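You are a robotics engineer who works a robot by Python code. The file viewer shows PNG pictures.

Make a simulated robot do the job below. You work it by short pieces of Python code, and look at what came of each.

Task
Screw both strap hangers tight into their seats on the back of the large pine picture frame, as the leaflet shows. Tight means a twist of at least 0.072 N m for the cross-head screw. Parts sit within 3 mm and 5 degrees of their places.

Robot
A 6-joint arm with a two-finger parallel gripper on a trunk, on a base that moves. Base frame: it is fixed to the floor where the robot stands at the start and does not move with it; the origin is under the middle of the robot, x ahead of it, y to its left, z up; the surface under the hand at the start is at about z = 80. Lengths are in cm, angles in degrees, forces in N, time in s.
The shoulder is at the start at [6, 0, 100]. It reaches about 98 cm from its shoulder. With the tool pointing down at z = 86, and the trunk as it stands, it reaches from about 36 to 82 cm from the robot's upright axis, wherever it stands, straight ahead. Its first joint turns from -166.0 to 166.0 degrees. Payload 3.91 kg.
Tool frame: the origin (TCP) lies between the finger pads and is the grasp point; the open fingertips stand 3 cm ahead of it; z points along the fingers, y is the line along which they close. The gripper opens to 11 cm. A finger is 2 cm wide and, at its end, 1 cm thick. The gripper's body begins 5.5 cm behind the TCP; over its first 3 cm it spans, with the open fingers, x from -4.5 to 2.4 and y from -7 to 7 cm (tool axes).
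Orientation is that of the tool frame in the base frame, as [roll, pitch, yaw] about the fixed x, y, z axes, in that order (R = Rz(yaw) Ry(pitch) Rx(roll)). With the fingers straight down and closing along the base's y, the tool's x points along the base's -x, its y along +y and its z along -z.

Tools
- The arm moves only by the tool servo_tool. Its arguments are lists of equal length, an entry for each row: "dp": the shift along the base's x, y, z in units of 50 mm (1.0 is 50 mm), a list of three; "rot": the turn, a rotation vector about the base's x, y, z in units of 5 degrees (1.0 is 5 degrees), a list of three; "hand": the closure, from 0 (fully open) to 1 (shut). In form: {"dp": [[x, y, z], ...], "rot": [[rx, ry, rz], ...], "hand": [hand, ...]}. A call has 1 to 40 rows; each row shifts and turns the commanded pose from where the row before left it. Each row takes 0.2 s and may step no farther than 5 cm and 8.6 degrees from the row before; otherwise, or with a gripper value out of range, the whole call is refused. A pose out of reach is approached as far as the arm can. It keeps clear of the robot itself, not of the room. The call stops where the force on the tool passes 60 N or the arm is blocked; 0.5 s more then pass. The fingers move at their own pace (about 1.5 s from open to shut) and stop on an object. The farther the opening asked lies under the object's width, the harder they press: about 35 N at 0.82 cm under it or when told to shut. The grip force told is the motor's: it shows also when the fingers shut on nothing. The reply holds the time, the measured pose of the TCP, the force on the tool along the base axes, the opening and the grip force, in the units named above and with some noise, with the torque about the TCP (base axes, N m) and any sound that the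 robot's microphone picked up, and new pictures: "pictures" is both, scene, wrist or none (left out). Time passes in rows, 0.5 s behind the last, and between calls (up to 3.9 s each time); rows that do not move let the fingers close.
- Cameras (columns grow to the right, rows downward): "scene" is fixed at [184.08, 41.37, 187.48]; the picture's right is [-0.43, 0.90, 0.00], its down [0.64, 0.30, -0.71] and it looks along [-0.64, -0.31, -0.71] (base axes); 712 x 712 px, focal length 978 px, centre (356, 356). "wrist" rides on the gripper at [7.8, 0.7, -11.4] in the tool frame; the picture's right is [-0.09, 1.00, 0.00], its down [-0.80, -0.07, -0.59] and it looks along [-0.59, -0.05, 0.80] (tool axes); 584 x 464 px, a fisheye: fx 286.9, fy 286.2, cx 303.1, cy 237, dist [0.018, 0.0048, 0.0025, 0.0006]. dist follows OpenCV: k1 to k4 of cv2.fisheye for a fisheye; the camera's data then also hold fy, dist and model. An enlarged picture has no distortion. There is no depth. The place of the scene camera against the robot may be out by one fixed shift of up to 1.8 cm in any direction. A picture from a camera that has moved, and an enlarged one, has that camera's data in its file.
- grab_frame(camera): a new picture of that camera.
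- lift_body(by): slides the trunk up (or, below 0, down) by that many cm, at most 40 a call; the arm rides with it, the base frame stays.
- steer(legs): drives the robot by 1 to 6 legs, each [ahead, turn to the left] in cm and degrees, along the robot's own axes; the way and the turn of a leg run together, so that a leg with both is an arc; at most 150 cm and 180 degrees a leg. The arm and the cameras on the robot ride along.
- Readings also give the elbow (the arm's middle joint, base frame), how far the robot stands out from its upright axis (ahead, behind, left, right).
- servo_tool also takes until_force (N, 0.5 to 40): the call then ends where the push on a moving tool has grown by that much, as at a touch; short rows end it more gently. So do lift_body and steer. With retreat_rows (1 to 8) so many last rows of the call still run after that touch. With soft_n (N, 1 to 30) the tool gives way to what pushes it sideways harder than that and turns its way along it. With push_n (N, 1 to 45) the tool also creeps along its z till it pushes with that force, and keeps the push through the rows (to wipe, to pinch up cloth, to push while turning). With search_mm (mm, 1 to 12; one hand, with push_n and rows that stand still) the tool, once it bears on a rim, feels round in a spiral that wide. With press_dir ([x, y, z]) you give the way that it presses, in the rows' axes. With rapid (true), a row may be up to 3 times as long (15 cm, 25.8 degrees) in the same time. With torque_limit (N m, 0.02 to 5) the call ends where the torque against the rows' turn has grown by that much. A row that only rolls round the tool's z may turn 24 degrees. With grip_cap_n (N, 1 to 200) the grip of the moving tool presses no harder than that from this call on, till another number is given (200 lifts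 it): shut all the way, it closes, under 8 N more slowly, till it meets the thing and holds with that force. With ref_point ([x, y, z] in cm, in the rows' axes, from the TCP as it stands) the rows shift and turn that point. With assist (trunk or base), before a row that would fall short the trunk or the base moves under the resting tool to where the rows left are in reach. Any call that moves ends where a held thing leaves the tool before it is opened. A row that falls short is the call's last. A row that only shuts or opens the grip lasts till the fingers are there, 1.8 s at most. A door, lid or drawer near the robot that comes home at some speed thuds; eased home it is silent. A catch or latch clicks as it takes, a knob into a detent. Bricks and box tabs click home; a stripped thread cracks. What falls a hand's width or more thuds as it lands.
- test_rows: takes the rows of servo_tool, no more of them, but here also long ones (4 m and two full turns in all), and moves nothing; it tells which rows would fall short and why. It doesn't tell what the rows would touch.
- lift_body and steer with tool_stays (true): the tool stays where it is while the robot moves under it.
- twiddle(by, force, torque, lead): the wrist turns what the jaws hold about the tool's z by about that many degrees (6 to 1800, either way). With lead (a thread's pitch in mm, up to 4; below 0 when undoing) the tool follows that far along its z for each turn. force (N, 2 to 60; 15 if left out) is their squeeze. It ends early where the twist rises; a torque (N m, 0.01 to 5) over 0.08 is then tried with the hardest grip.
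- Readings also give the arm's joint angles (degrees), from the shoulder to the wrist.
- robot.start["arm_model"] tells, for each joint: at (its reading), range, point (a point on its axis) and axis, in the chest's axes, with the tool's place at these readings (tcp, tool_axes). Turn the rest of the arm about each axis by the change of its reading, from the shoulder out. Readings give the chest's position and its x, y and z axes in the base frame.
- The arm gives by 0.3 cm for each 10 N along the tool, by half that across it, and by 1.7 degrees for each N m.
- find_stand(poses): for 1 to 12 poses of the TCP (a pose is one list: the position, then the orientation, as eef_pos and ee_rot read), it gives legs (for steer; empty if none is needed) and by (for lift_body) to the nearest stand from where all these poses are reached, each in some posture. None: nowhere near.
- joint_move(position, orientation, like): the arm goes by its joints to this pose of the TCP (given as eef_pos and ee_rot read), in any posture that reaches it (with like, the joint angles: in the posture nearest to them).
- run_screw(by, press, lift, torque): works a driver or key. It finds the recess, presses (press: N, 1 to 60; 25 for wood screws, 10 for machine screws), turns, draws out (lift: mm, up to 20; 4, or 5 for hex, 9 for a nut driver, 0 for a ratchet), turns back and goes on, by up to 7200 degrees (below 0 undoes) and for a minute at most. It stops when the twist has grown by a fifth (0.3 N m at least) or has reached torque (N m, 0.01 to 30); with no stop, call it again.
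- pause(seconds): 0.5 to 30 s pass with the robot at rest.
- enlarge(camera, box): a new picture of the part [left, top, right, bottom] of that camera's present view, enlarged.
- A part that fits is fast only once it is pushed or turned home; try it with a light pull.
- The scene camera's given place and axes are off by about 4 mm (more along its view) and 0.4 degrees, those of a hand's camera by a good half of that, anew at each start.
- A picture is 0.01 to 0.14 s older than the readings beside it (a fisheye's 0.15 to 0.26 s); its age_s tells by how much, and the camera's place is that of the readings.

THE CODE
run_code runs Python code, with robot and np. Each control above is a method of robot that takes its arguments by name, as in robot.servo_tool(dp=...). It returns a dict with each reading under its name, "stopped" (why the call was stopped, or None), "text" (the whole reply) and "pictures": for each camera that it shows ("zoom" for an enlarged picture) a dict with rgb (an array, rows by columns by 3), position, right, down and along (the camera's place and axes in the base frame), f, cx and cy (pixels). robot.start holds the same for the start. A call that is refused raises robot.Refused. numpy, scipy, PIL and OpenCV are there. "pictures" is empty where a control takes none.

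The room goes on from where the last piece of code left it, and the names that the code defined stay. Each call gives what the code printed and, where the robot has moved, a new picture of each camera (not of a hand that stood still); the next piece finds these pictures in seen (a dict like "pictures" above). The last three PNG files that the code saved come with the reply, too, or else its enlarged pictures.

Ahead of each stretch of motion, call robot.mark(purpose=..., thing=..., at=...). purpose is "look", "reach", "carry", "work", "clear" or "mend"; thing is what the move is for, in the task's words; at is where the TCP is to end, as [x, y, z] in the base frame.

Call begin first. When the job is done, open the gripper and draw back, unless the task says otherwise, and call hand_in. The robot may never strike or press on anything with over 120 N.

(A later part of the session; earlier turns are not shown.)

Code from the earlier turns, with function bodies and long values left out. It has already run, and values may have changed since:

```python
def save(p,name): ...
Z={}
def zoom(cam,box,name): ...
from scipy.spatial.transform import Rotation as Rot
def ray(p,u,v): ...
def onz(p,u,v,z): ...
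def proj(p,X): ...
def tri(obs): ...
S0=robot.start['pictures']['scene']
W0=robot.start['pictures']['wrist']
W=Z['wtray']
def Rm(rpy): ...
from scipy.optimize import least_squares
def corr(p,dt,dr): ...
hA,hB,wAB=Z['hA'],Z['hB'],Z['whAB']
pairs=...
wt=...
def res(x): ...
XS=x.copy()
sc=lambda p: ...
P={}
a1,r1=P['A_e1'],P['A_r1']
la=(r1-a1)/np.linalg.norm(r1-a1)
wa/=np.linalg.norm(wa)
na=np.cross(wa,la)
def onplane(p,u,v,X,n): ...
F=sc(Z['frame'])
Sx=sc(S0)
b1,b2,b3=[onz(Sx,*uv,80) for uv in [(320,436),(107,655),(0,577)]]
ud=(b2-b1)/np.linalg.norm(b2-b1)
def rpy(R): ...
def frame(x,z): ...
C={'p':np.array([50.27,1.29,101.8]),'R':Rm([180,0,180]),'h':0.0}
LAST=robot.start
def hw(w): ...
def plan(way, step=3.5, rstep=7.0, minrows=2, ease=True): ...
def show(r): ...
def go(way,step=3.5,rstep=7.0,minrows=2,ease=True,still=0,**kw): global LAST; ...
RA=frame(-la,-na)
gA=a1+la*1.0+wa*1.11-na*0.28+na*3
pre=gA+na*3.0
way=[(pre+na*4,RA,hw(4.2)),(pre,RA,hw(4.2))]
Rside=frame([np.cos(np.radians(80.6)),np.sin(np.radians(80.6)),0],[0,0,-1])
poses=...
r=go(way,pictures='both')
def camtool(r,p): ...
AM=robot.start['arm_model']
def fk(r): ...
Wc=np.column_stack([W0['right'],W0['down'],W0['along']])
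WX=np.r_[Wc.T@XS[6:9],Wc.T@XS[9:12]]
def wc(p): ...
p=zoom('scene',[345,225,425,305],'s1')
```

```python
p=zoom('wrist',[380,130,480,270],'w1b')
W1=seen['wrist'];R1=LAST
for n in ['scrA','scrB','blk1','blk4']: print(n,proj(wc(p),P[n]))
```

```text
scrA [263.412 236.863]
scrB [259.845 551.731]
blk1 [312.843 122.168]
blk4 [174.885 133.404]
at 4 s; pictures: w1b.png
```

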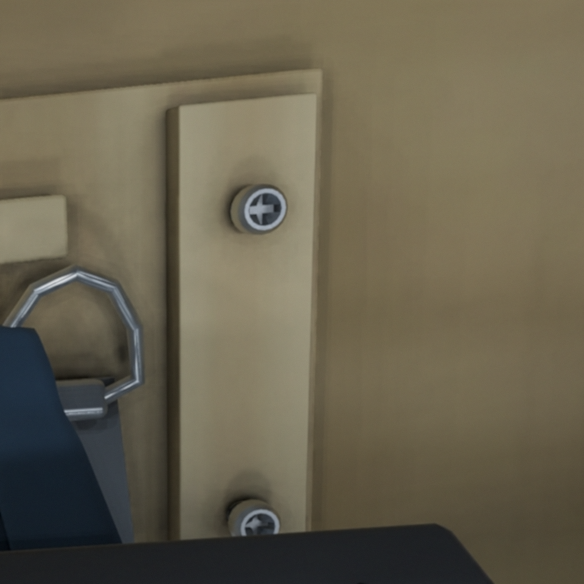

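```python
G0p=np.array([7.72,0.65,-11.43])   # mean of given camera place in tool
def CM(p): return np.column_stack([p['right'],p['down'],p['along']])
G0R=(Rot.from_matrix([Rm(r['ee_rot']).T@CM(p) for r,p in[(robot.start,W0),(R1,W1)]])).mean().as_matrix()
def setcam(p,pos,M):
    q=dict(p);q['position']=pos;q['right'],q['down'],q['along']=M.T;return q
rv=lambda v:Rot.from_rotvec(np.radians(v)).as_matrix()
OBS={}
for n,(a,b) in pairs.items(): OBS[n]=[('s',)+a,(0,)+b]
w1,w1b=Z['w1'],Z['w1b']
OBS['holeA'].append((1,w1,271,182));OBS['A_e1'].append((1,w1,332,107))
OBS['A_e2']=[('s',hA,81,250),(1,w1,196,117)]
OBS['tr2']=[('s',Z['s1'],60,482),(1,w1,114,72)]
OBS['rail'].append((1,w1b,65,195));OBS['scrA'].append((1,w1b,265,209));OBS['scrB'].append((1,w1b,260,524))
OBS['blk1'].append((1,w1b,316,94));OBS['blk4'].append((1,w1b,179,106))
OBS['tr0']=[(0,W,104,141),(1,w1b,322,69)]
OBS['ringA']=[('s',hA,530,392),(1,w1,296,500)]
VIEWS={0:(robot.start,W0),1:(R1,W1)}
TIPS=[(0,'s',Z['sg'],(133,495),(-1,-5.55,3)),(0,'s',Z['sg'],(158,462),(1,-5.55,3)),(0,'s',Z['sg'],(518,593),(-1,5.55,3))]
TIPS+=[(0,0,Z[n],uv,(-dx,dy,2.97)) for n,uv,(dx,dy) in wt]
TIPS+=[(1,1,w1,(92,221),(.96,-2.15,2.97)),(1,1,w1,(115,336),(-.96,-2.15,2.97)),(1,1,w1,(403,195),(.96,2.15,2.97))]
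def bundle(OBS,VIEWS,TIPS,sig=0.06,verbose=True):
    names=list(OBS);vk=list(VIEWS)
    def unpack(x):
        tools={}
        for i,k in enumerate(vk):
            r,p=VIEWS[k];e=x[12+6*i:18+6*i];Rt=CM(p)@G0R.T;tp=p['position']-Rt@G0p
            tp=(tp+np.array(r['eef_pos']))/2 if False else tp
            tools[k]=(tp+e[:3],rv(e[3:])@Rt)
        def cam(k,p):
            if k=='s': return corr(p,x[:3],x[3:6])
            tp,Rt=tools[k];return setcam(p,tp+Rt@(G0p+x[6:9]),Rt@rv(x[9:12])@G0R)
        return tools,cam
    n0=12+6*len(vk)
    def res(x):
        tools,cam=unpack(x)
        r=list(x[:3]/1.1)+list(x[3:6]/0.3)+list(x[6:9]/0.2)+list(x[9:12]/0.2)
        for i in range(len(vk)): r+=list(x[12+6*i:15+6*i]/sig)+list(x[15+6*i:18+6*i]/0.06)
        for j,n in enumerate(names):
            X=x[n0+3*j:n0+3*j+3]
            for k,p,u,v in OBS[n]: r+=list((proj(cam(k,p),X)-(u,v))/(2.0))
        for kt,k,p,uv,q in TIPS:
            tp,Rt=tools[kt];r+=list((proj(cam(k,p),tp+Rt@q)-uv)/4)
        return np.array(r)
    x0=np.zeros(n0);x0[:6]=XS[:6];_,cam=unpack(x0)
    x0=np.r_[x0,np.concatenate([tri([(cam(k,p),u,v) for k,p,u,v in OBS[n]])[0] for n in names])]
    s=least_squares(res,x0,loss='soft_l1');x=s.x;tools,cam=unpack(x)
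    Pn={n:x[n0+3*j:n0+3*j+3] for j,n in enumerate(names)}
    if verbose:
        print('cost',s.cost,'scene',x[:6],'mount',x[6:12])
        for i,k in enumerate(vk): print('view',k,x[12+6*i:18+6*i],tools[k][0],VIEWS[k][0]['eef_pos'])
        for n in names: print(n,Pn[n],[np.round(proj(cam(k,p),Pn[n])-(u,v),0).tolist() for k,p,u,v in OBS[n]])
        print([np.round(proj(cam(k,p),tools[kt][0]+tools[kt][1]@q)-uv,0).tolist() for kt,k,p,uv,q in TIPS])
    return x,Pn,tools,cam
xb,Pn,tools,cam=bundle(OBS,VIEWS,TIPS)
```

```text
cost 18.046757399436903 scene [-0.056 -0.02  -1.347 -0.028 -0.035 -0.094] mount [-0.021  0.201 -0.023  0.091  0.197  0.229]
view 0 [-0.053 -0.09  -0.08  -0.014  0.029 -0.023] [ 50.335   1.131 101.806] [50.32, 1.32, 101.77]
view 1 [ 0.054  0.091  0.093  0.012 -0.003  0.001] [70.642 -7.95  87.666] [70.66, -7.99, 87.62]
scrA [61.578 -8.48  82.317] [[1.0, 1.0], [-2.0, 1.0], [0.0, -0.0]]
scrB [62.535 -2.597 82.282] [[-0.0, 1.0], [-1.0, 0.0], [1.0, 1.0]]
holeB [66.059 -2.827 82.344] [[-0.0, -0.0], [0.0, -0.0]]
holeA [ 69.992 -10.256  82.353] [[2.0, 0.0], [-1.0, -0.0], [-1.0, -1.0]]
B_e1 [65.2   -1.552 82.817] [[0.0, 0.0], [-1.0, 0.0]]
B_e2 [67.301 -1.922 82.798] [[1.0, 0.0], [-1.0, 0.0]]
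A_e1 [ 68.753 -11.127  82.82 ] [[1.0, -0.0], [0.0, -0.0], [-0.0, -1.0]]
A_r1 [69.484 -6.899 80.928] [[-0.0, -0.0], [0.0, -0.0]]
blk1 [ 60.042 -10.201  81.473] [[-0.0, -0.0], [-0.0, -0.0], [-0.0, 0.0]]
blk3 [64.1   -0.808 81.45 ] [[-0.0, -0.0], [0.0, -0.0]]
blk4 [ 62.472 -10.632  81.438] [[-1.0, -1.0], [1.0, -1.0], [-1.0, 0.0]]
blk2 [61.693 -0.439 81.431] [[0.0, 0.0], [-0.0, 0.0]]
tr1 [61.264  0.129 80.651] [[1.0, 0.0], [-1.0, 0.0]]
rail [64.841 -9.597 81.62 ] [[-0.0, -1.0], [0.0, -1.0], [-1.0, 0.0]]
ringB [65.409 -8.313 81.827] [[-1.0, -1.0], [3.0, -1.0]]
tabL [49.815 39.62  79.873] [[-0.0, 0.0], [0.0, -0.0]]
tabR [ 41.398 -11.218  80.129] [[-0.0, -0.0], [0.0, -0.0]]
A_e2 [ 70.871 -11.538  82.768] [[2.0, 0.0], [-1.0, -1.0]]
tr2 [ 72.235 -12.769  80.543] [[-0.0, -0.0], [0.0, 0.0]]
tr0 [ 59.497 -10.619  80.686] [[-1.0, -0.0], [-0.0, 0.0]]
ringA [70.839 -4.886 82.579] [[-9.0, 0.0], [4.0, 4.0]]
[[-1.0, 0.0], [1.0, -2.0], [-3.0, -2.0], [1.0, -0.0], [3.0, 0.0], [-1.0, -1.0], [-0.0, -1.0], [2.0, -0.0], [2.0, 2.0], [0.0, -1.0]]
at 4 s; pictures: none, as the robot has not moved
```

```python
ec=(Pn['A_e1']+Pn['A_e2'])/2
la=Pn['A_r1']-Pn['A_e1'];la/=np.linalg.norm(la);wa=np.cross(la,[0,0,1]);wa/=np.linalg.norm(wa);na=np.cross(wa,la)
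RA=frame(-la,-na)
gA=ec+la*1.0+na*(2.97-0.27)
d=gA-tools[1][0];print(d,rpy(RA))
robot.mark(purpose='reach',thing='first strap hanger',at=gA.tolist())
r=go([(C['p']+d,RA,hw(3.2))],step=1.0,until_force=4,pictures='both')
zoom('wrist',[240,140,380,270],'w2');zoom('scene',[345,235,415,305],'s2');
```

```text
[-0.489 -1.407 -2.804] [-180.     -23.797  -99.808]
t 5.7 stop None pos [69.82, -9.46, 84.92] rot [179.9, -23.6, -99.7] F [0.1, 0.2, 1.6] T [0.02, 0.02, -0.02] w 3.16 gf 0.0 q [1.1, 50.4, 0.0, 75.9, -27.0, 60.4, -66.5]
  err [-0.125 -0.15   0.037] [0.209 0.057 0.068]
at 6 s; pictures: scene, wrist, w2.png, s2.png
```

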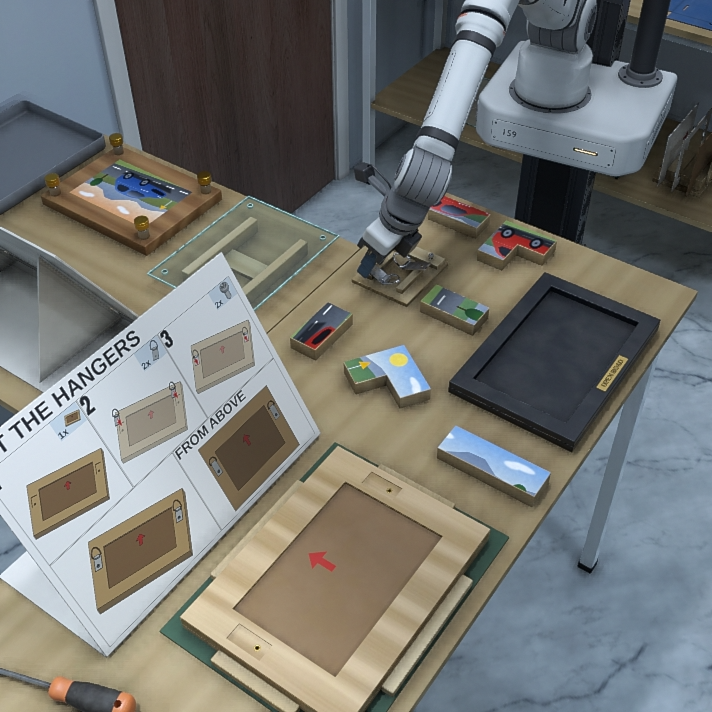

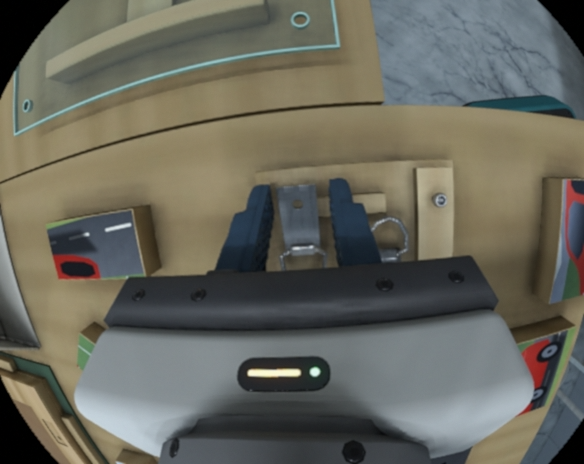

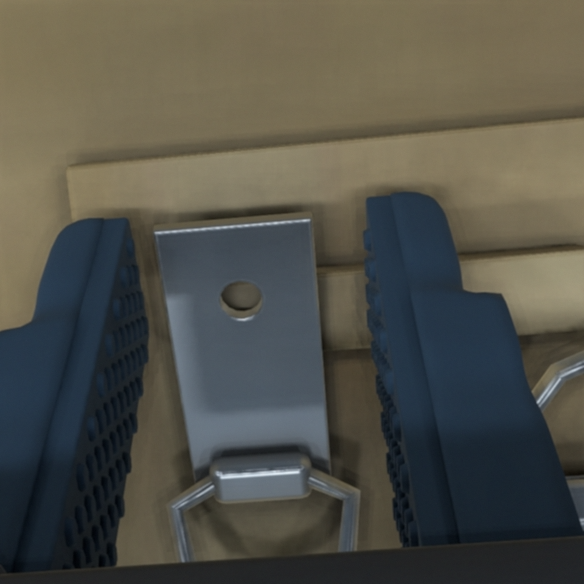

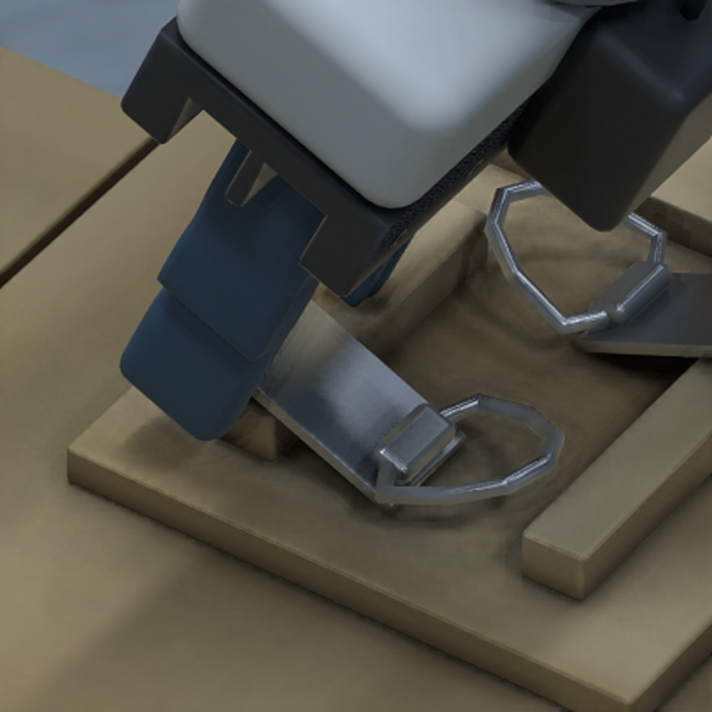

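```python
w2=Z['w2'];VIEWS[2]=(LAST,seen['wrist']);print(camtool(LAST,seen['wrist']),fk(LAST))
OBS['A_e1'].append((2,w2,311,219));OBS['A_e2'].append((2,w2,155,233));OBS['holeA'].append((2,w2,241,299));OBS['tr2'].append((2,w2,67,169))
OBS.pop('ringA')
TIPS+=[(2,2,w2,(127,218),(.96,-1.64,2.97)),(2,2,w2,(367,197),(.96,1.64,2.97)),(2,'s',Z['s2'],(343,300),(-.96,1.64,2.97))]
xb,Pn,tools,cam=bundle(OBS,VIEWS,TIPS,sig=0.08,verbose=False)
print(xb[:30]);tp,Rt=tools[2]
for n in['A_e1','A_e2','holeA','A_r1']:print(n,Pn[n],Rt.T@(Pn[n]-tp))
print([np.round(proj(cam(k,p),tools[kt][0]+tools[kt][1]@q)-uv,0).tolist() for kt,k,p,uv,q in TIPS])
```

```text
(array([  7.737,   0.697, -11.438]), array([-0.087,  0.996,  0.001]), array([-0.592, -0.053,  0.804])) [69.86  -9.36  84.936]
[-0.35   0.136 -1.167  0.015 -0.114  0.011 -0.024  0.189 -0.009  0.024
  0.168  0.225 -0.126 -0.107 -0.104 -0.011  0.025 -0.019  0.013  0.094
  0.083  0.011  0.002 -0.001  0.08   0.003  0.01  -0.001 -0.    -0.002]
A_e1 [ 68.691 -11.119  82.791] [0.812 0.863 2.707]
A_e2 [ 70.818 -11.504  82.759] [ 0.823 -1.298  2.742]
holeA [ 69.931 -10.249  82.325] [-0.349 -0.215  2.706]
A_r1 [69.418 -6.876 80.911] [-3.885  0.854  2.705]
[[-1.0, 0.0], [1.0, -2.0], [-3.0, -1.0], [-0.0, -0.0], [2.0, 1.0], [-1.0, -1.0], [-1.0, -1.0], [2.0, -1.0], [2.0, 1.0], [-0.0, -1.0], [3.0, -1.0], [-1.0, 0.0], [9.0, 0.0]]
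at 6 s; pictures: none, as the robot has not moved
```

```python
r=go([(C['p']+RA@np.array([0,-0.18,0.04]),RA,hw(2.6)),(C['p']+RA@np.array([0,-0.2,0.04]),RA,hw(1.3))],minrows=3,still=4,grip_cap_n=15,pictures='both')
zoom('wrist',[240,140,380,270],'w3');zoom('scene',[345,235,415,305],'s3');
```

```text
t 8.0 stop None pos [70.13, -9.47, 84.98] rot [179.9, -24.0, -99.7] F [-0.4, -0.6, 2.3] T [0.0, -0.02, -0.01] w 2.14 gf 13.2 q [1.1, 50.8, 0.0, 75.1, -27.3, 60.9, -66.5]
  err [-0.009 -0.11   0.134] [-0.185  0.125  0.068]
at 8 s; pictures: scene, wrist, w3.png, s3.png
```

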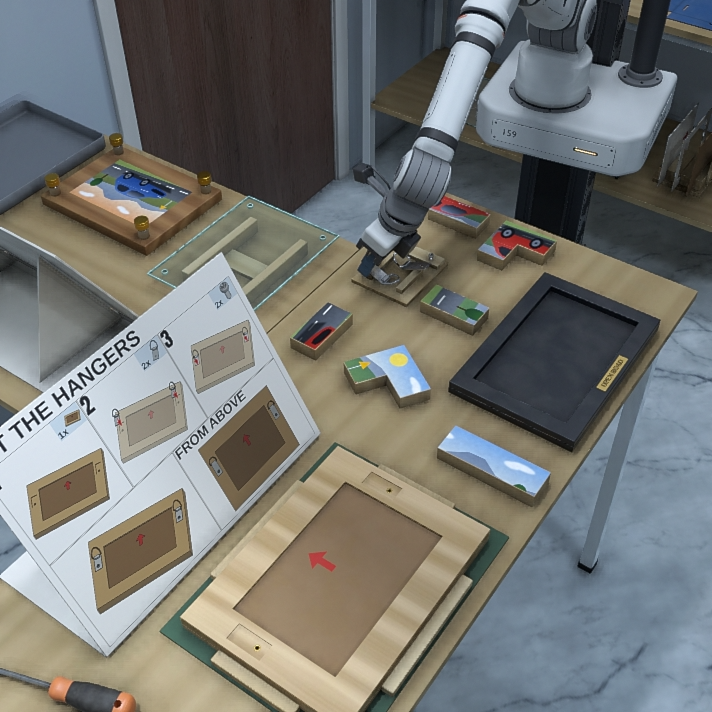

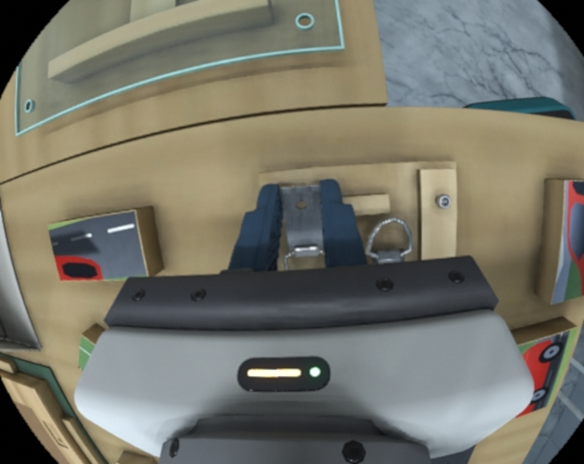

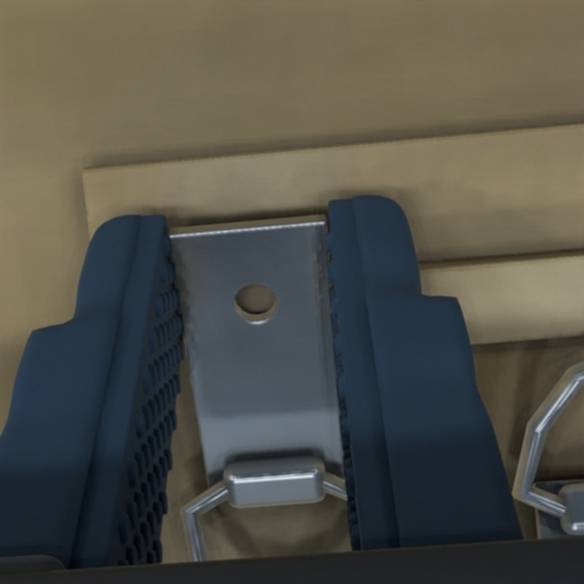

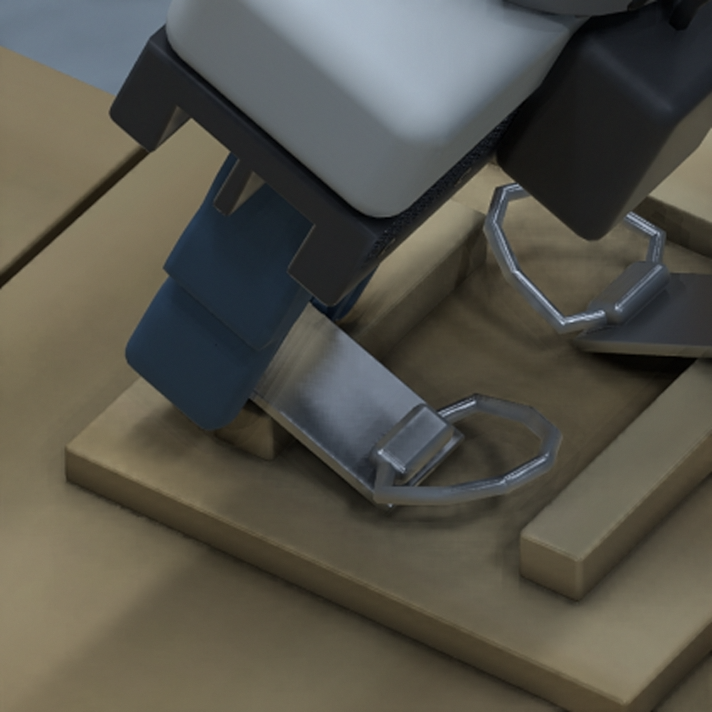

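```python
sc=lambda p:corr(p,xb[:3],xb[3:6])
for uv in [(450,455),(368,390),(430,270),(500,180),(583,70),(490,485)]: print('cable',onz(Z['wr2'],*uv,0))
for uv in [(45,255),(62,50),(5,305),(55,180)]: print('base',onz(Z['wr2'],*uv,20),onz(Z['wr2'],*uv,30))
for uv in [(490,310),(540,325),(560,305),(628,180),(190,262),(160,240)]: print('chest',onz(sc(Z['sr']),*uv,84))
print(onz(sc(Z['sr']),490,418,74))
```

```text
cable [ 70.143 166.223   0.   ]
cable [ 49.232 125.664   0.   ]
cable [ 24.994 123.671   0.   ]
cable [ 11.858 127.889  -0.   ]
cable [ -0.845 131.44    0.   ]
cable [ 81.589 189.061   0.   ]
base [18.934 21.281 20.   ] [21.477 19.201 30.   ]
base [-2.482 22.255 20.   ] [ 2.355 20.07  30.   ]
base [25.337 13.067 20.   ] [27.193 11.867 30.   ]
base [ 9.941 22.401 20.   ] [13.448 20.2   30.   ]
chest [14.194 16.292 84.   ]
chest [14.646 20.496 84.   ]
chest [11.007 21.231 84.   ]
chest [-11.577  21.733  84.   ]
chest [17.719 -8.176 84.   ]
chest [ 15.494 -11.664  84.   ]
[14.027 18.168 74.   ]
at 8 s; pictures: none, as the robot has not moved
```

```python
Rd=Rm([180,0,180])
robot.mark(purpose='carry',thing='first strap hanger',at=[44,15,98])
h=C['h']
r=go([(C['p']+[0,0.3,2.0],RA,h),(C['p']+[-2,1.5,7],RA,h),([44,15,98],Rd,h)],pictures='both')
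zoom('wrist',[240,140,380,270],'w4');
```

```text
t 11.8 stop None pos [44.02, 14.89, 97.96] rot [179.8, 0.1, 179.9] F [0.2, -1.0, -0.1] T [-0.04, 0.0, -0.01] w 2.14 gf 12.5 q [-21.4, 8.6, 0.0, 120.8, 0.2, 50.3, 21.4]
  err [ 0.02 -0.11 -0.04] [ 0.2 -0.1 -0.1]
at 12 s; pictures: scene, wrist, w4.png
```

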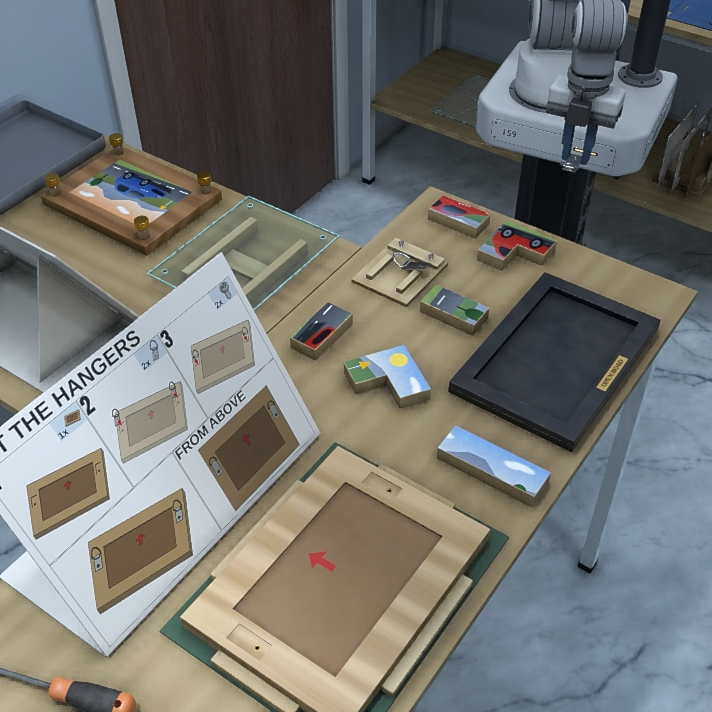

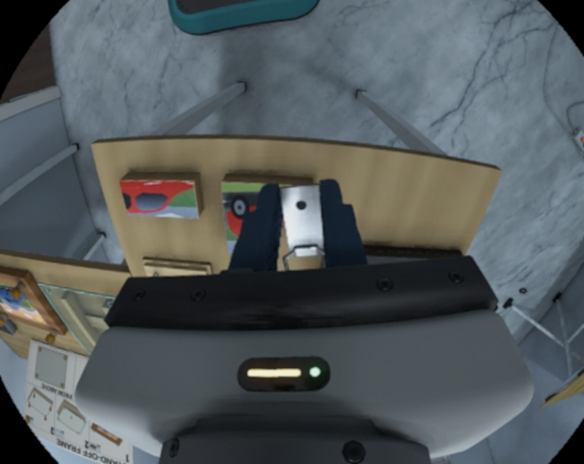

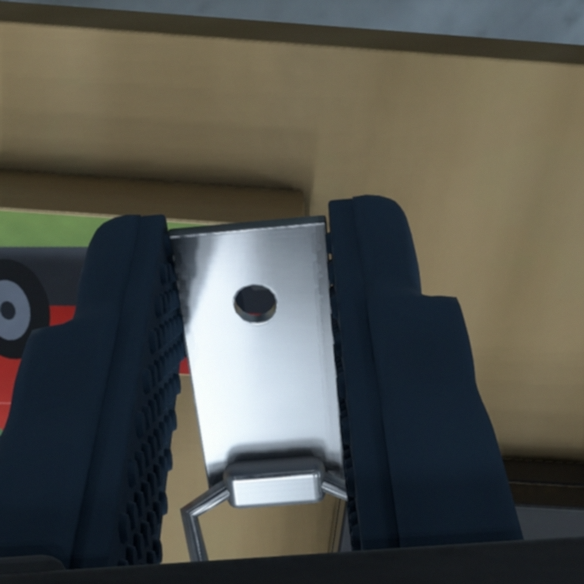

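```python
print(camtool(LAST,seen['wrist']))
zoom('scene',[545,120,605,180],'s4');V4=(LAST,seen['wrist'])
th=np.radians(-9.3);U=np.array([np.cos(th),np.sin(th),0]);V=np.array([-np.sin(th),np.cos(th),0]);O=np.array([49.8,39.7,0])
uv=lambda X:np.array([(np.array(X)-O)@U,(np.array(X)-O)@V])
u0,v0=uv([0,0,0]);print(u0,v0)
ra,rb=42,19
legs=[[0,80.7],[45.5-ra-v0,0],[ra*np.pi/2,-90],[48-rb-(u0+ra),0],[rb*np.pi/2,-90]]
print(legs)
end=O+48*U+26.5*V-44*V+15*U+[0,0,98]
robot.mark(purpose='carry',thing='first strap hanger',at=end.tolist())
r=robot.steer(legs=legs);LAST=r;print(r['text'])
x,y,hd=r['robot x, y, heading'];print(uv([x,y,0]),uv(r['chest position']))
```

```text
(array([  7.811,   0.696, -11.421]), array([-0.089,  0.996, -0.001]), array([-0.594, -0.052,  0.803]))
-42.72974297925556 -47.22604223229764
[[0, 80.7], [np.float64(50.72604223229764), 0], [65.97344572538566, -90], [np.float64(29.729742979255562), 0], [29.845130209103033, -90]]
clock: 29.6
eef_pos: [117.79, 10.93, 97.86]
ee_rot: [179.9, 0.1, 81.8]
ft_force: [0.9, 0.5, -0.9]
ft_torque: [0.0, -0.01, -0.01]
grip_width: 2.11
grip_force: 12.7
joint angles: [-21.2, 8.5, 0.0, 120.9, 0.0, 50.4, 21.1]
elbow: [110.57, 41.16, 138.86]
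trunk travel left (down, up): [-42.5, 18.5]
robot x, y, heading: [109.43, 56.59, -98.0]
stands out: [49.5, 26.0, 26.3, 26.3]
chest position: [109.52, 56.53, 99.87]
chest axes: [[-0.144, -0.9896, 0.0003], [0.9896, -0.144, -0.0001], [0.0001, 0.0003, 1.0]]
cut short: leg 3, 5
[56.117 26.304] [56.215 26.26 ]
at 30 s; pictures: scene, wrist, s4.png
```

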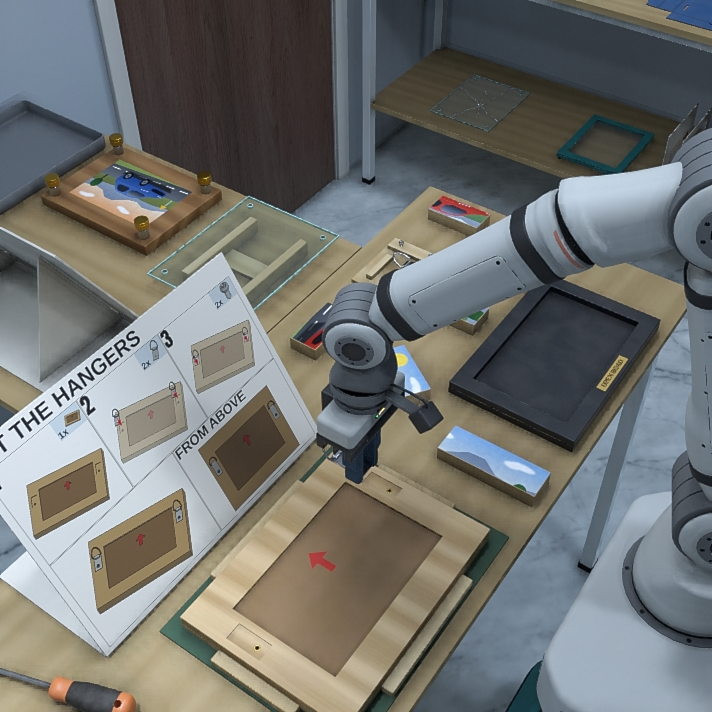

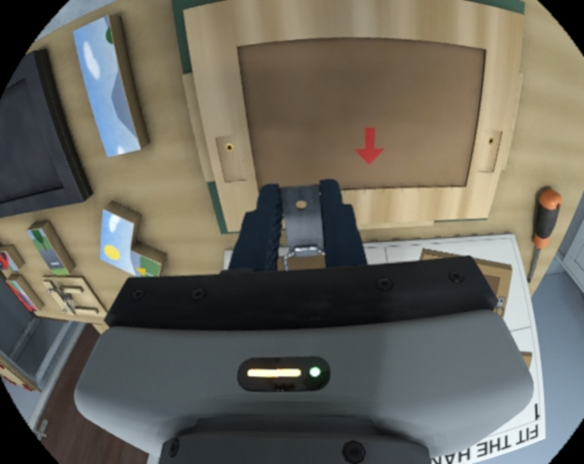

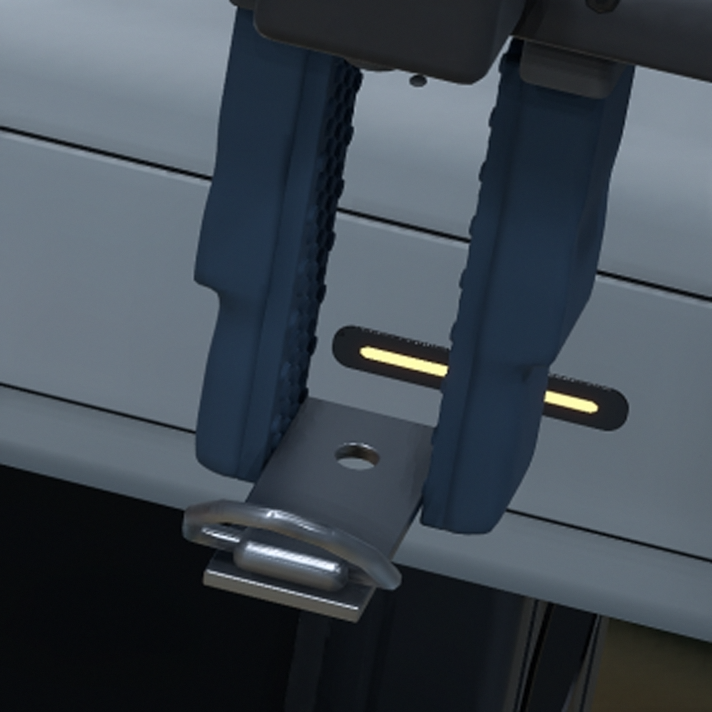

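```python
print(r['stopped'],[k for k in r])
V5=(LAST,seen['wrist']);print(camtool(*V5))
C.update(p=np.array(LAST['eef_pos']),R=Rm(LAST['ee_rot']))
zoom('wrist',[470,110,584,300],'w5drv');zoom('wrist',[450,110,530,190],'w5s2');zoom('wrist',[190,115,270,195],'w5s1');
```

```text
None ['stopped', 'text', 'clock', 'eef_pos', 'ee_rot', 'ft_force', 'ft_torque', 'grip_width', 'grip_force', 'joint angles', 'elbow', 'trunk travel left (down, up)', 'robot x, y, heading', 'stands out', 'chest position', 'chest axes', 'cut short', 'pictures']
(array([  7.755,   0.759, -11.512]), array([-0.089,  0.996,  0.001]), array([-0.593, -0.054,  0.803]))
at 30 s; pictures: w5drv.png, w5s2.png, w5s1.png
```

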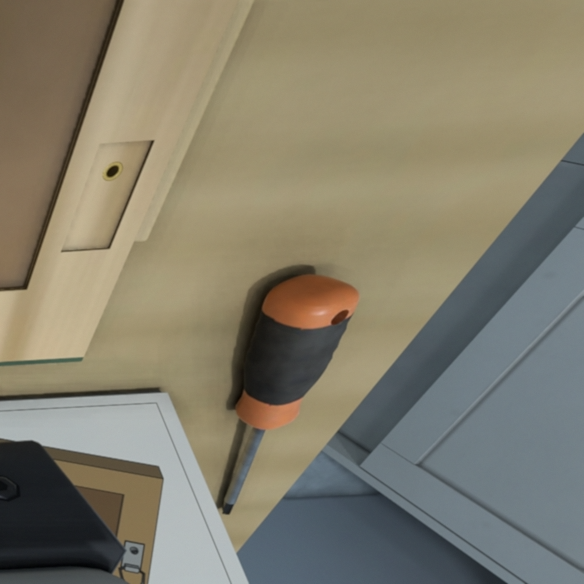

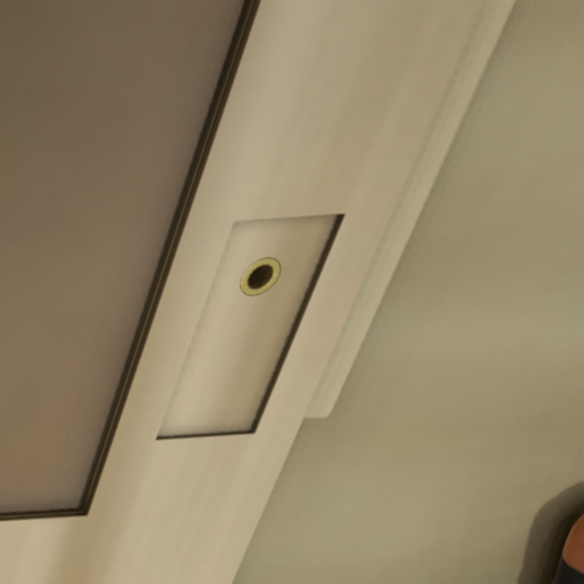

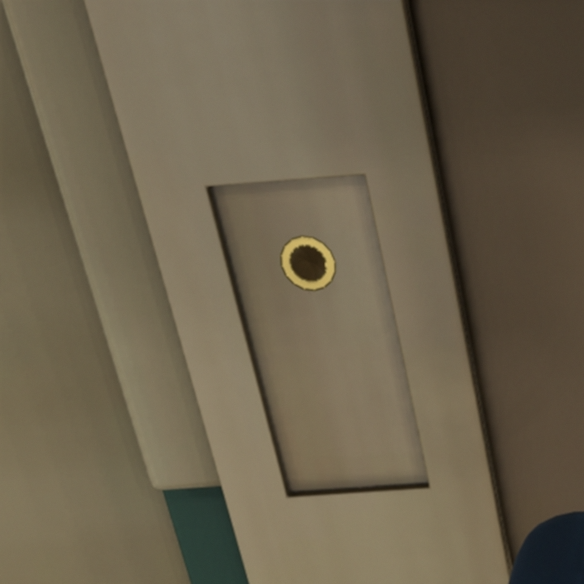

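```python
zoom('wrist',[400,240,584,464],'w5leaf');zoom('scene',[315,425,395,505],'s5');
Rs=frame(V,[0,0,-1])
RB=frame(V*0.917+[0,0,0.4],V*0.4+[0,0,-0.917])
for name,p,R in[('B',np.array([66.06,-2.8,82.1])-RB[:,2]*3,RB),('scrA',[61.55,-8.48,85],Rs),('scrB',[62.5,-2.6,85],Rs),('seat2',[138,7,85],Rs)]:
    print(name,robot.find_stand(poses=[list(p)+list(rpy(R))])['text'])
```

```text
B legs: [[0.0, -26.6], [16.77, 0.0], [0.0, 26.6]]
by: 10.0
scrA legs: [[0.0, -26.6], [16.77, 0.0], [0.0, 26.6]]
by: 10.0
scrB legs: [[0.0, -45.0], [10.61, 0.0], [0.0, 45.0]]
by: 10.0
seat2 legs: []
by: 0.0
at 30 s; pictures: scene, wrist, w5leaf.png, s5.png
```

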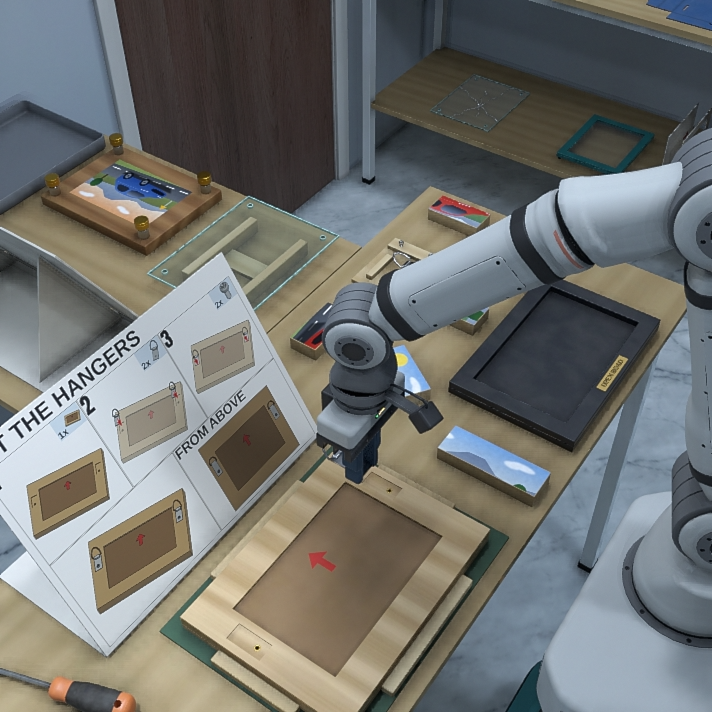

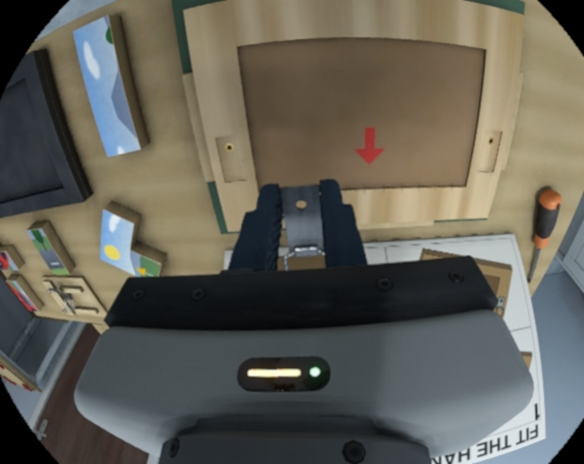

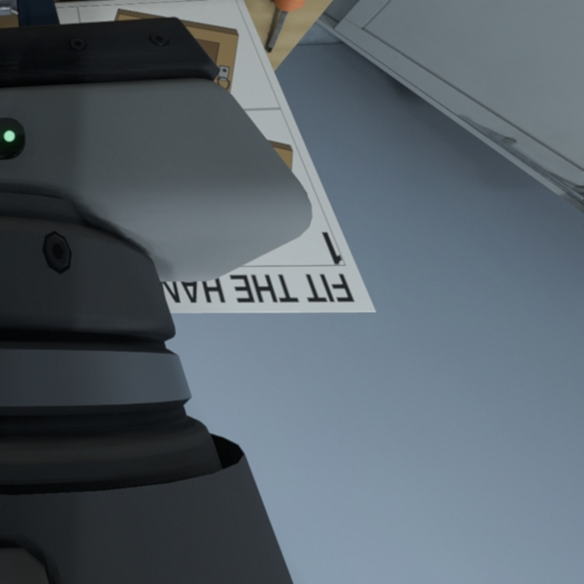

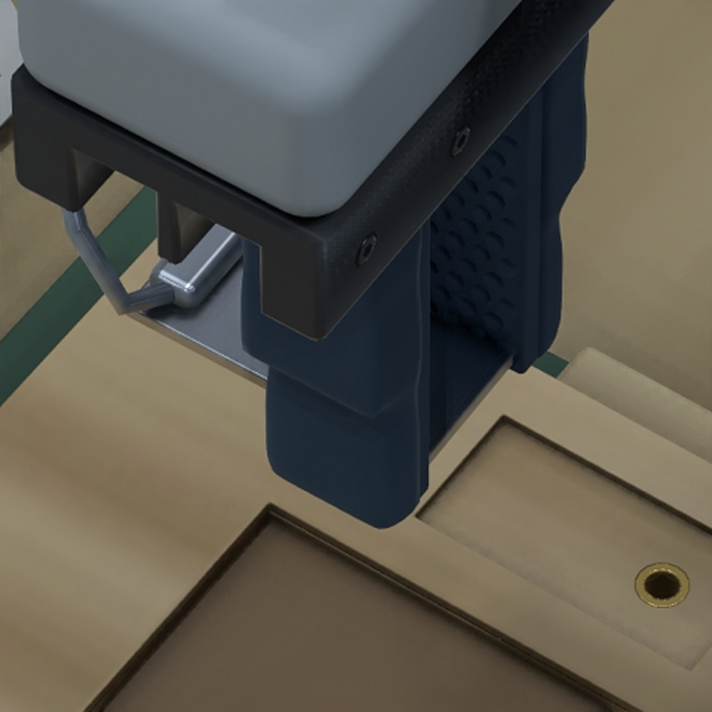

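```python
V6=(LAST,seen['wrist']); print(camtool(*V6))
MX=xb[6:12].copy()
def toolpose(p):
    Rt=CM(p)@G0R.T;return p['position']-Rt@G0p,Rt
def wcam(p,tool=None):
    tp,Rt=toolpose(p) if tool is None else tool
    return setcam(p,tp+Rt@(G0p+MX[:3]),Rt@rv(MX[3:])@G0R)
I=(np.zeros(3),np.eye(3))
s1,s2,a,b=Z['seat1'],Z['seat2'],Z['w5s1'],Z['w5s2']
seatobs={'1a':[(s1,236,192),(a,286,497)],'1b':[(s1,511,343),(a,206,186)],'1c':[(s1,424,448),(a,366,174)],'1d':[(s1,148,294),(a,430,488)],'1h':[(s1,395,362),(a,308,263)],
'2a':[(s2,261,208),(b,156,439)],'2b':[(s2,552,404),(b,233,222)],'2c':[(s2,441,541),(b,346,213)],'2d':[(s2,146,341),(b,255,433)],'2h':[(s2,420,427),(b,260,276)]}
Q={}
for n,(o1,o2) in seatobs.items():
    Q[n],e=tri([(sc(o1[0]),*o1[1:]),(wcam(o2[0]),*o2[1:])]);print(n,Q[n],e)
for k in'12':print([round(np.linalg.norm(Q[k+i]-Q[k+j]),3) for i,j in['ab','bc','cd','da']])
# plate in the tool frame
w4=wcam(Z['w4'],I)
for uvp in[(170,237),(326,222),(255,303),(170,230),(326,216)]: print(uvp,onz(w4,*uvp,2.72),onz(w4,*uvp,2.92))
```

```text
(array([  7.755,   0.759, -11.512]), array([-0.089,  0.996,  0.001]), array([-0.593, -0.054,  0.803]))
1a [108.697   7.884  82.207] [0.043, 0.043]
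1b [109.655  12.884  82.45 ] [0.078, 0.078]
1c [112.042  12.52   82.543] [0.07, 0.07]
1d [111.146   7.564  82.396] [0.035, 0.035]
1h [110.604  11.418  82.266] [0.076, 0.076]
2a [136.261   3.541  82.691] [0.049, 0.049]
2b [137.066   8.4    82.673] [0.064, 0.064]
2c [139.381   8.052  82.719] [0.053, 0.053]
2d [138.576   3.153  82.689] [0.038, 0.038]
2h [138.014   6.959  82.493] [0.069, 0.069]
[np.float64(5.096), np.float64(2.417), np.float64(5.039), np.float64(2.478)]
[np.float64(4.926), np.float64(2.342), np.float64(4.965), np.float64(2.348)]
(170, 237) [ 0.733 -1.093  2.72 ] [ 0.635 -1.121  2.92 ]
(326, 222) [0.76  1.068 2.72 ] [0.662 1.071 2.92 ]
(255, 303) [-0.418 -0.024  2.72 ] [-0.532 -0.036  2.92 ]
(170, 230) [ 0.838 -1.079  2.72 ] [ 0.742 -1.106  2.92 ]
(326, 216) [0.85  1.073 2.72 ] [0.753 1.076 2.92 ]
at 30 s; pictures: none, as the robot has not moved
```

```python
def Rz(a): return frame([np.cos(np.radians(a)),np.sin(np.radians(a)),0],[0,0,-1])
Rs=Rz(80.65)
robot.mark(purpose='carry',thing='first strap hanger',at=[138.08,7.36,85.7])
r=go([([137.0,7.55,90],Rs,C['h']),([138.08,7.36,86.8],Rs,C['h'])],step=3,still=1,pictures='both')
zoom('wrist',[240,140,380,270],'w6');zoom('scene',[205,590,295,680],'s6');
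```

```text
t 32.2 stop None pos [137.94, 7.21, 86.99] rot [179.8, 0.2, 80.8] F [0.3, -0.2, -0.5] T [-0.01, 0.04, 0.0] w 2.11 gf 12.3 q [-42.1, 31.6, 0.0, 105.5, 0.1, 42.6, 43.0]
  err [-0.14 -0.15  0.19] [-0.23  -0.165  0.15 ]
at 32 s; pictures: scene, wrist, w6.png, s6.png
```

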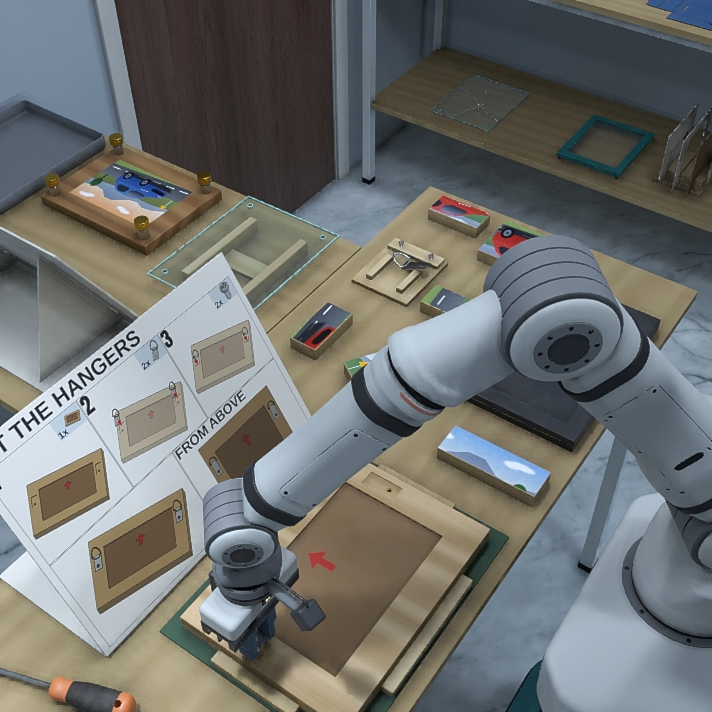

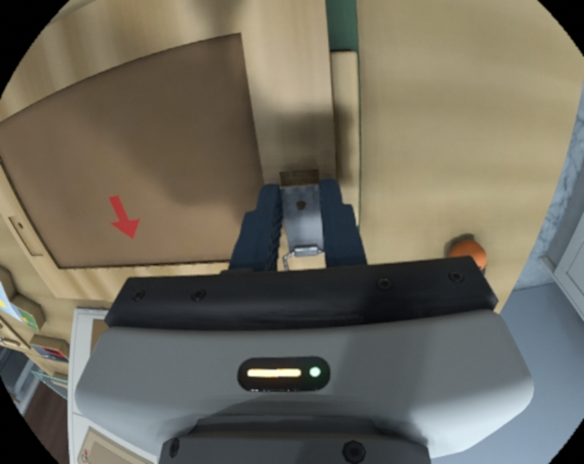

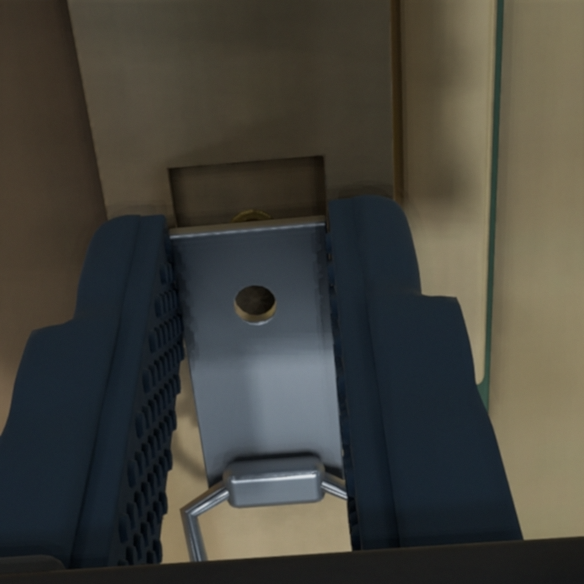

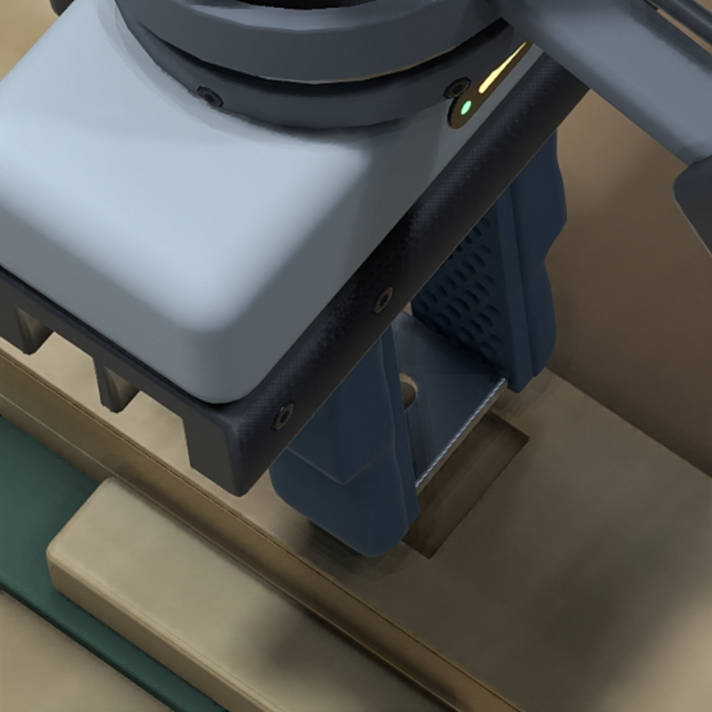

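```python
def tie(ps,uvs,X):
    q=sc(ps);o,d=ray(q,*uvs);e=(X-o)-d*((X-o)@d);return corr(q,e,np.zeros(3)),e
V7=(LAST,seen['wrist']);print(camtool(*V7))
tp,Rt=toolpose(Z['w6']);print(tp,rpy(Rt))
Rt=C['R']@np.eye(3) if False else Rt
ps,e=tie(Z['s6'],(503,380),tp+Rt@[0.733,-1.093,2.72]);print('tie',e)
pw=wcam(Z['w6'])
for n,a_,b_ in[('2b',(530,438),(168,168)),('2c',(430,559),(325,155))]:
    X,e=tri([(ps,*a_),(pw,*b_)]);print(n,X,Rt.T@(X-tp),e)
# directions of edges, in the tool frame
pI=wcam(Z['w6'],I)
def ang(p,a_,b_,z): d=onz(p,*b_,z)-onz(p,*a_,z);return np.degrees(np.arctan2(d[1],d[0])),onz(p,*a_,z),onz(p,*b_,z)
print('frame edge',ang(pI,(107,219),(68,0),4.2),ang(pI,(394,198),(390,0),4.2))
print('plate left edge',ang(pI,(209,483),(190,372),2.72))
pW=wcam(seen['wrist'],I);print('inner edge',ang(pW,(229,261),(58,268),4.2),ang(pW,(263,184),(240,33),4.2))
```

```text
(array([  7.738,   0.654, -11.485]), array([-0.085,  0.996, -0.   ]), array([-0.59 , -0.05 ,  0.806]))
[137.982   7.245  87.028] [179.785   0.074  81.012]
tie [-0.115  0.091  0.023]
2b [137.008   8.491  82.823] [ 1.084 -1.172  4.199] [0.031, 0.031]
2c [139.288   8.107  82.799] [1.06  1.139 4.232] [0.028, 0.028]
frame edge (np.float64(0.6324243380413925), array([ 0.391, -2.202,  4.2  ]), array([ 3.614, -2.166,  4.2  ])) (np.float64(0.2938932707683075), array([0.333, 2.126, 4.2  ]), array([3.214, 2.141, 4.2  ]))
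plate left edge (np.float64(-0.6980897590639064), array([-3.662, -1.083,  2.72 ]), array([-1.509, -1.109,  2.72 ]))
inner edge (np.float64(-89.62407176527041), array([-5.424, -5.893,  4.2  ]), array([ -5.3  , -24.837,   4.2  ])) (np.float64(0.4345122569105039), array([ 0.457, -2.279,  4.2  ]), array([ 9.264, -2.212,  4.2  ]))
at 32 s; pictures: none, as the robot has not moved
```

```python
Rs2=rv([0,0,-1.05])@C['R']
d=C['R']@np.array([0.19,-0.015,0])+[0,0,-1.15]
r=go([(C['p']+d*[1,1,0.6],Rs2,C['h']),(C['p']+d,Rs2,C['h'])],step=0.35,ease=False,still=1,until_force=3,pictures='both')
zoom('wrist',[255,160,355,260],'w7');zoom('scene',[220,615,290,685],'s7');
```

```text
t 34.0 stop stopped in row 5: the force on the tool changed by as much as was asked; the commanded pose now lies on the row's line, as far along as the tool got pos [138.05, 7.29, 85.8] rot [179.9, 0.0, 79.8] F [0.1, -0.1, 0.9] T [0.06, 0.03, 0.0] w 2.11 gf 13.6 q [-42.3, 32.8, 0.0, 105.9, 0.1, 41.3, 44.3]
clock: 34.0
eef_pos: [138.05, 7.29, 85.8]
ee_rot: [179.9, 0.0, 79.8]
ft_force: [0.1, -0.1, 0.9]
ft_torque: [0.06, 0.03, 0.0]
grip_width: 2.11
grip_force: 13.6
joint angles: [-42.3, 32.8, 0.0, 105.9, 0.1, 41.3, 44.3]
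elbow: [122.76, 30.2, 131.42]
joints allow a turn about the tool's z of: [120.0, -210.0]
trunk travel left (down, up): [-42.5, 18.5]
robot x, y, heading: [109.43, 56.6, -97.9]
stands out: [50.5, 26.0, 41.0, 26.3]
chest position: [109.51, 56.5, 99.87]
chest axes: [[-0.1419, -0.9899, -0.0001], [0.9899, -0.1419, 0.0], [0.0, -0.0001, 1.0]]
stopped in row 5: the force on the tool changed by as much as was asked; the commanded pose now lies on the row's line, as far along as the tool got
  err [0. 0. 0.] [0. 0. 0.]
at 34 s; pictures: scene, wrist, w7.png, s7.png
```

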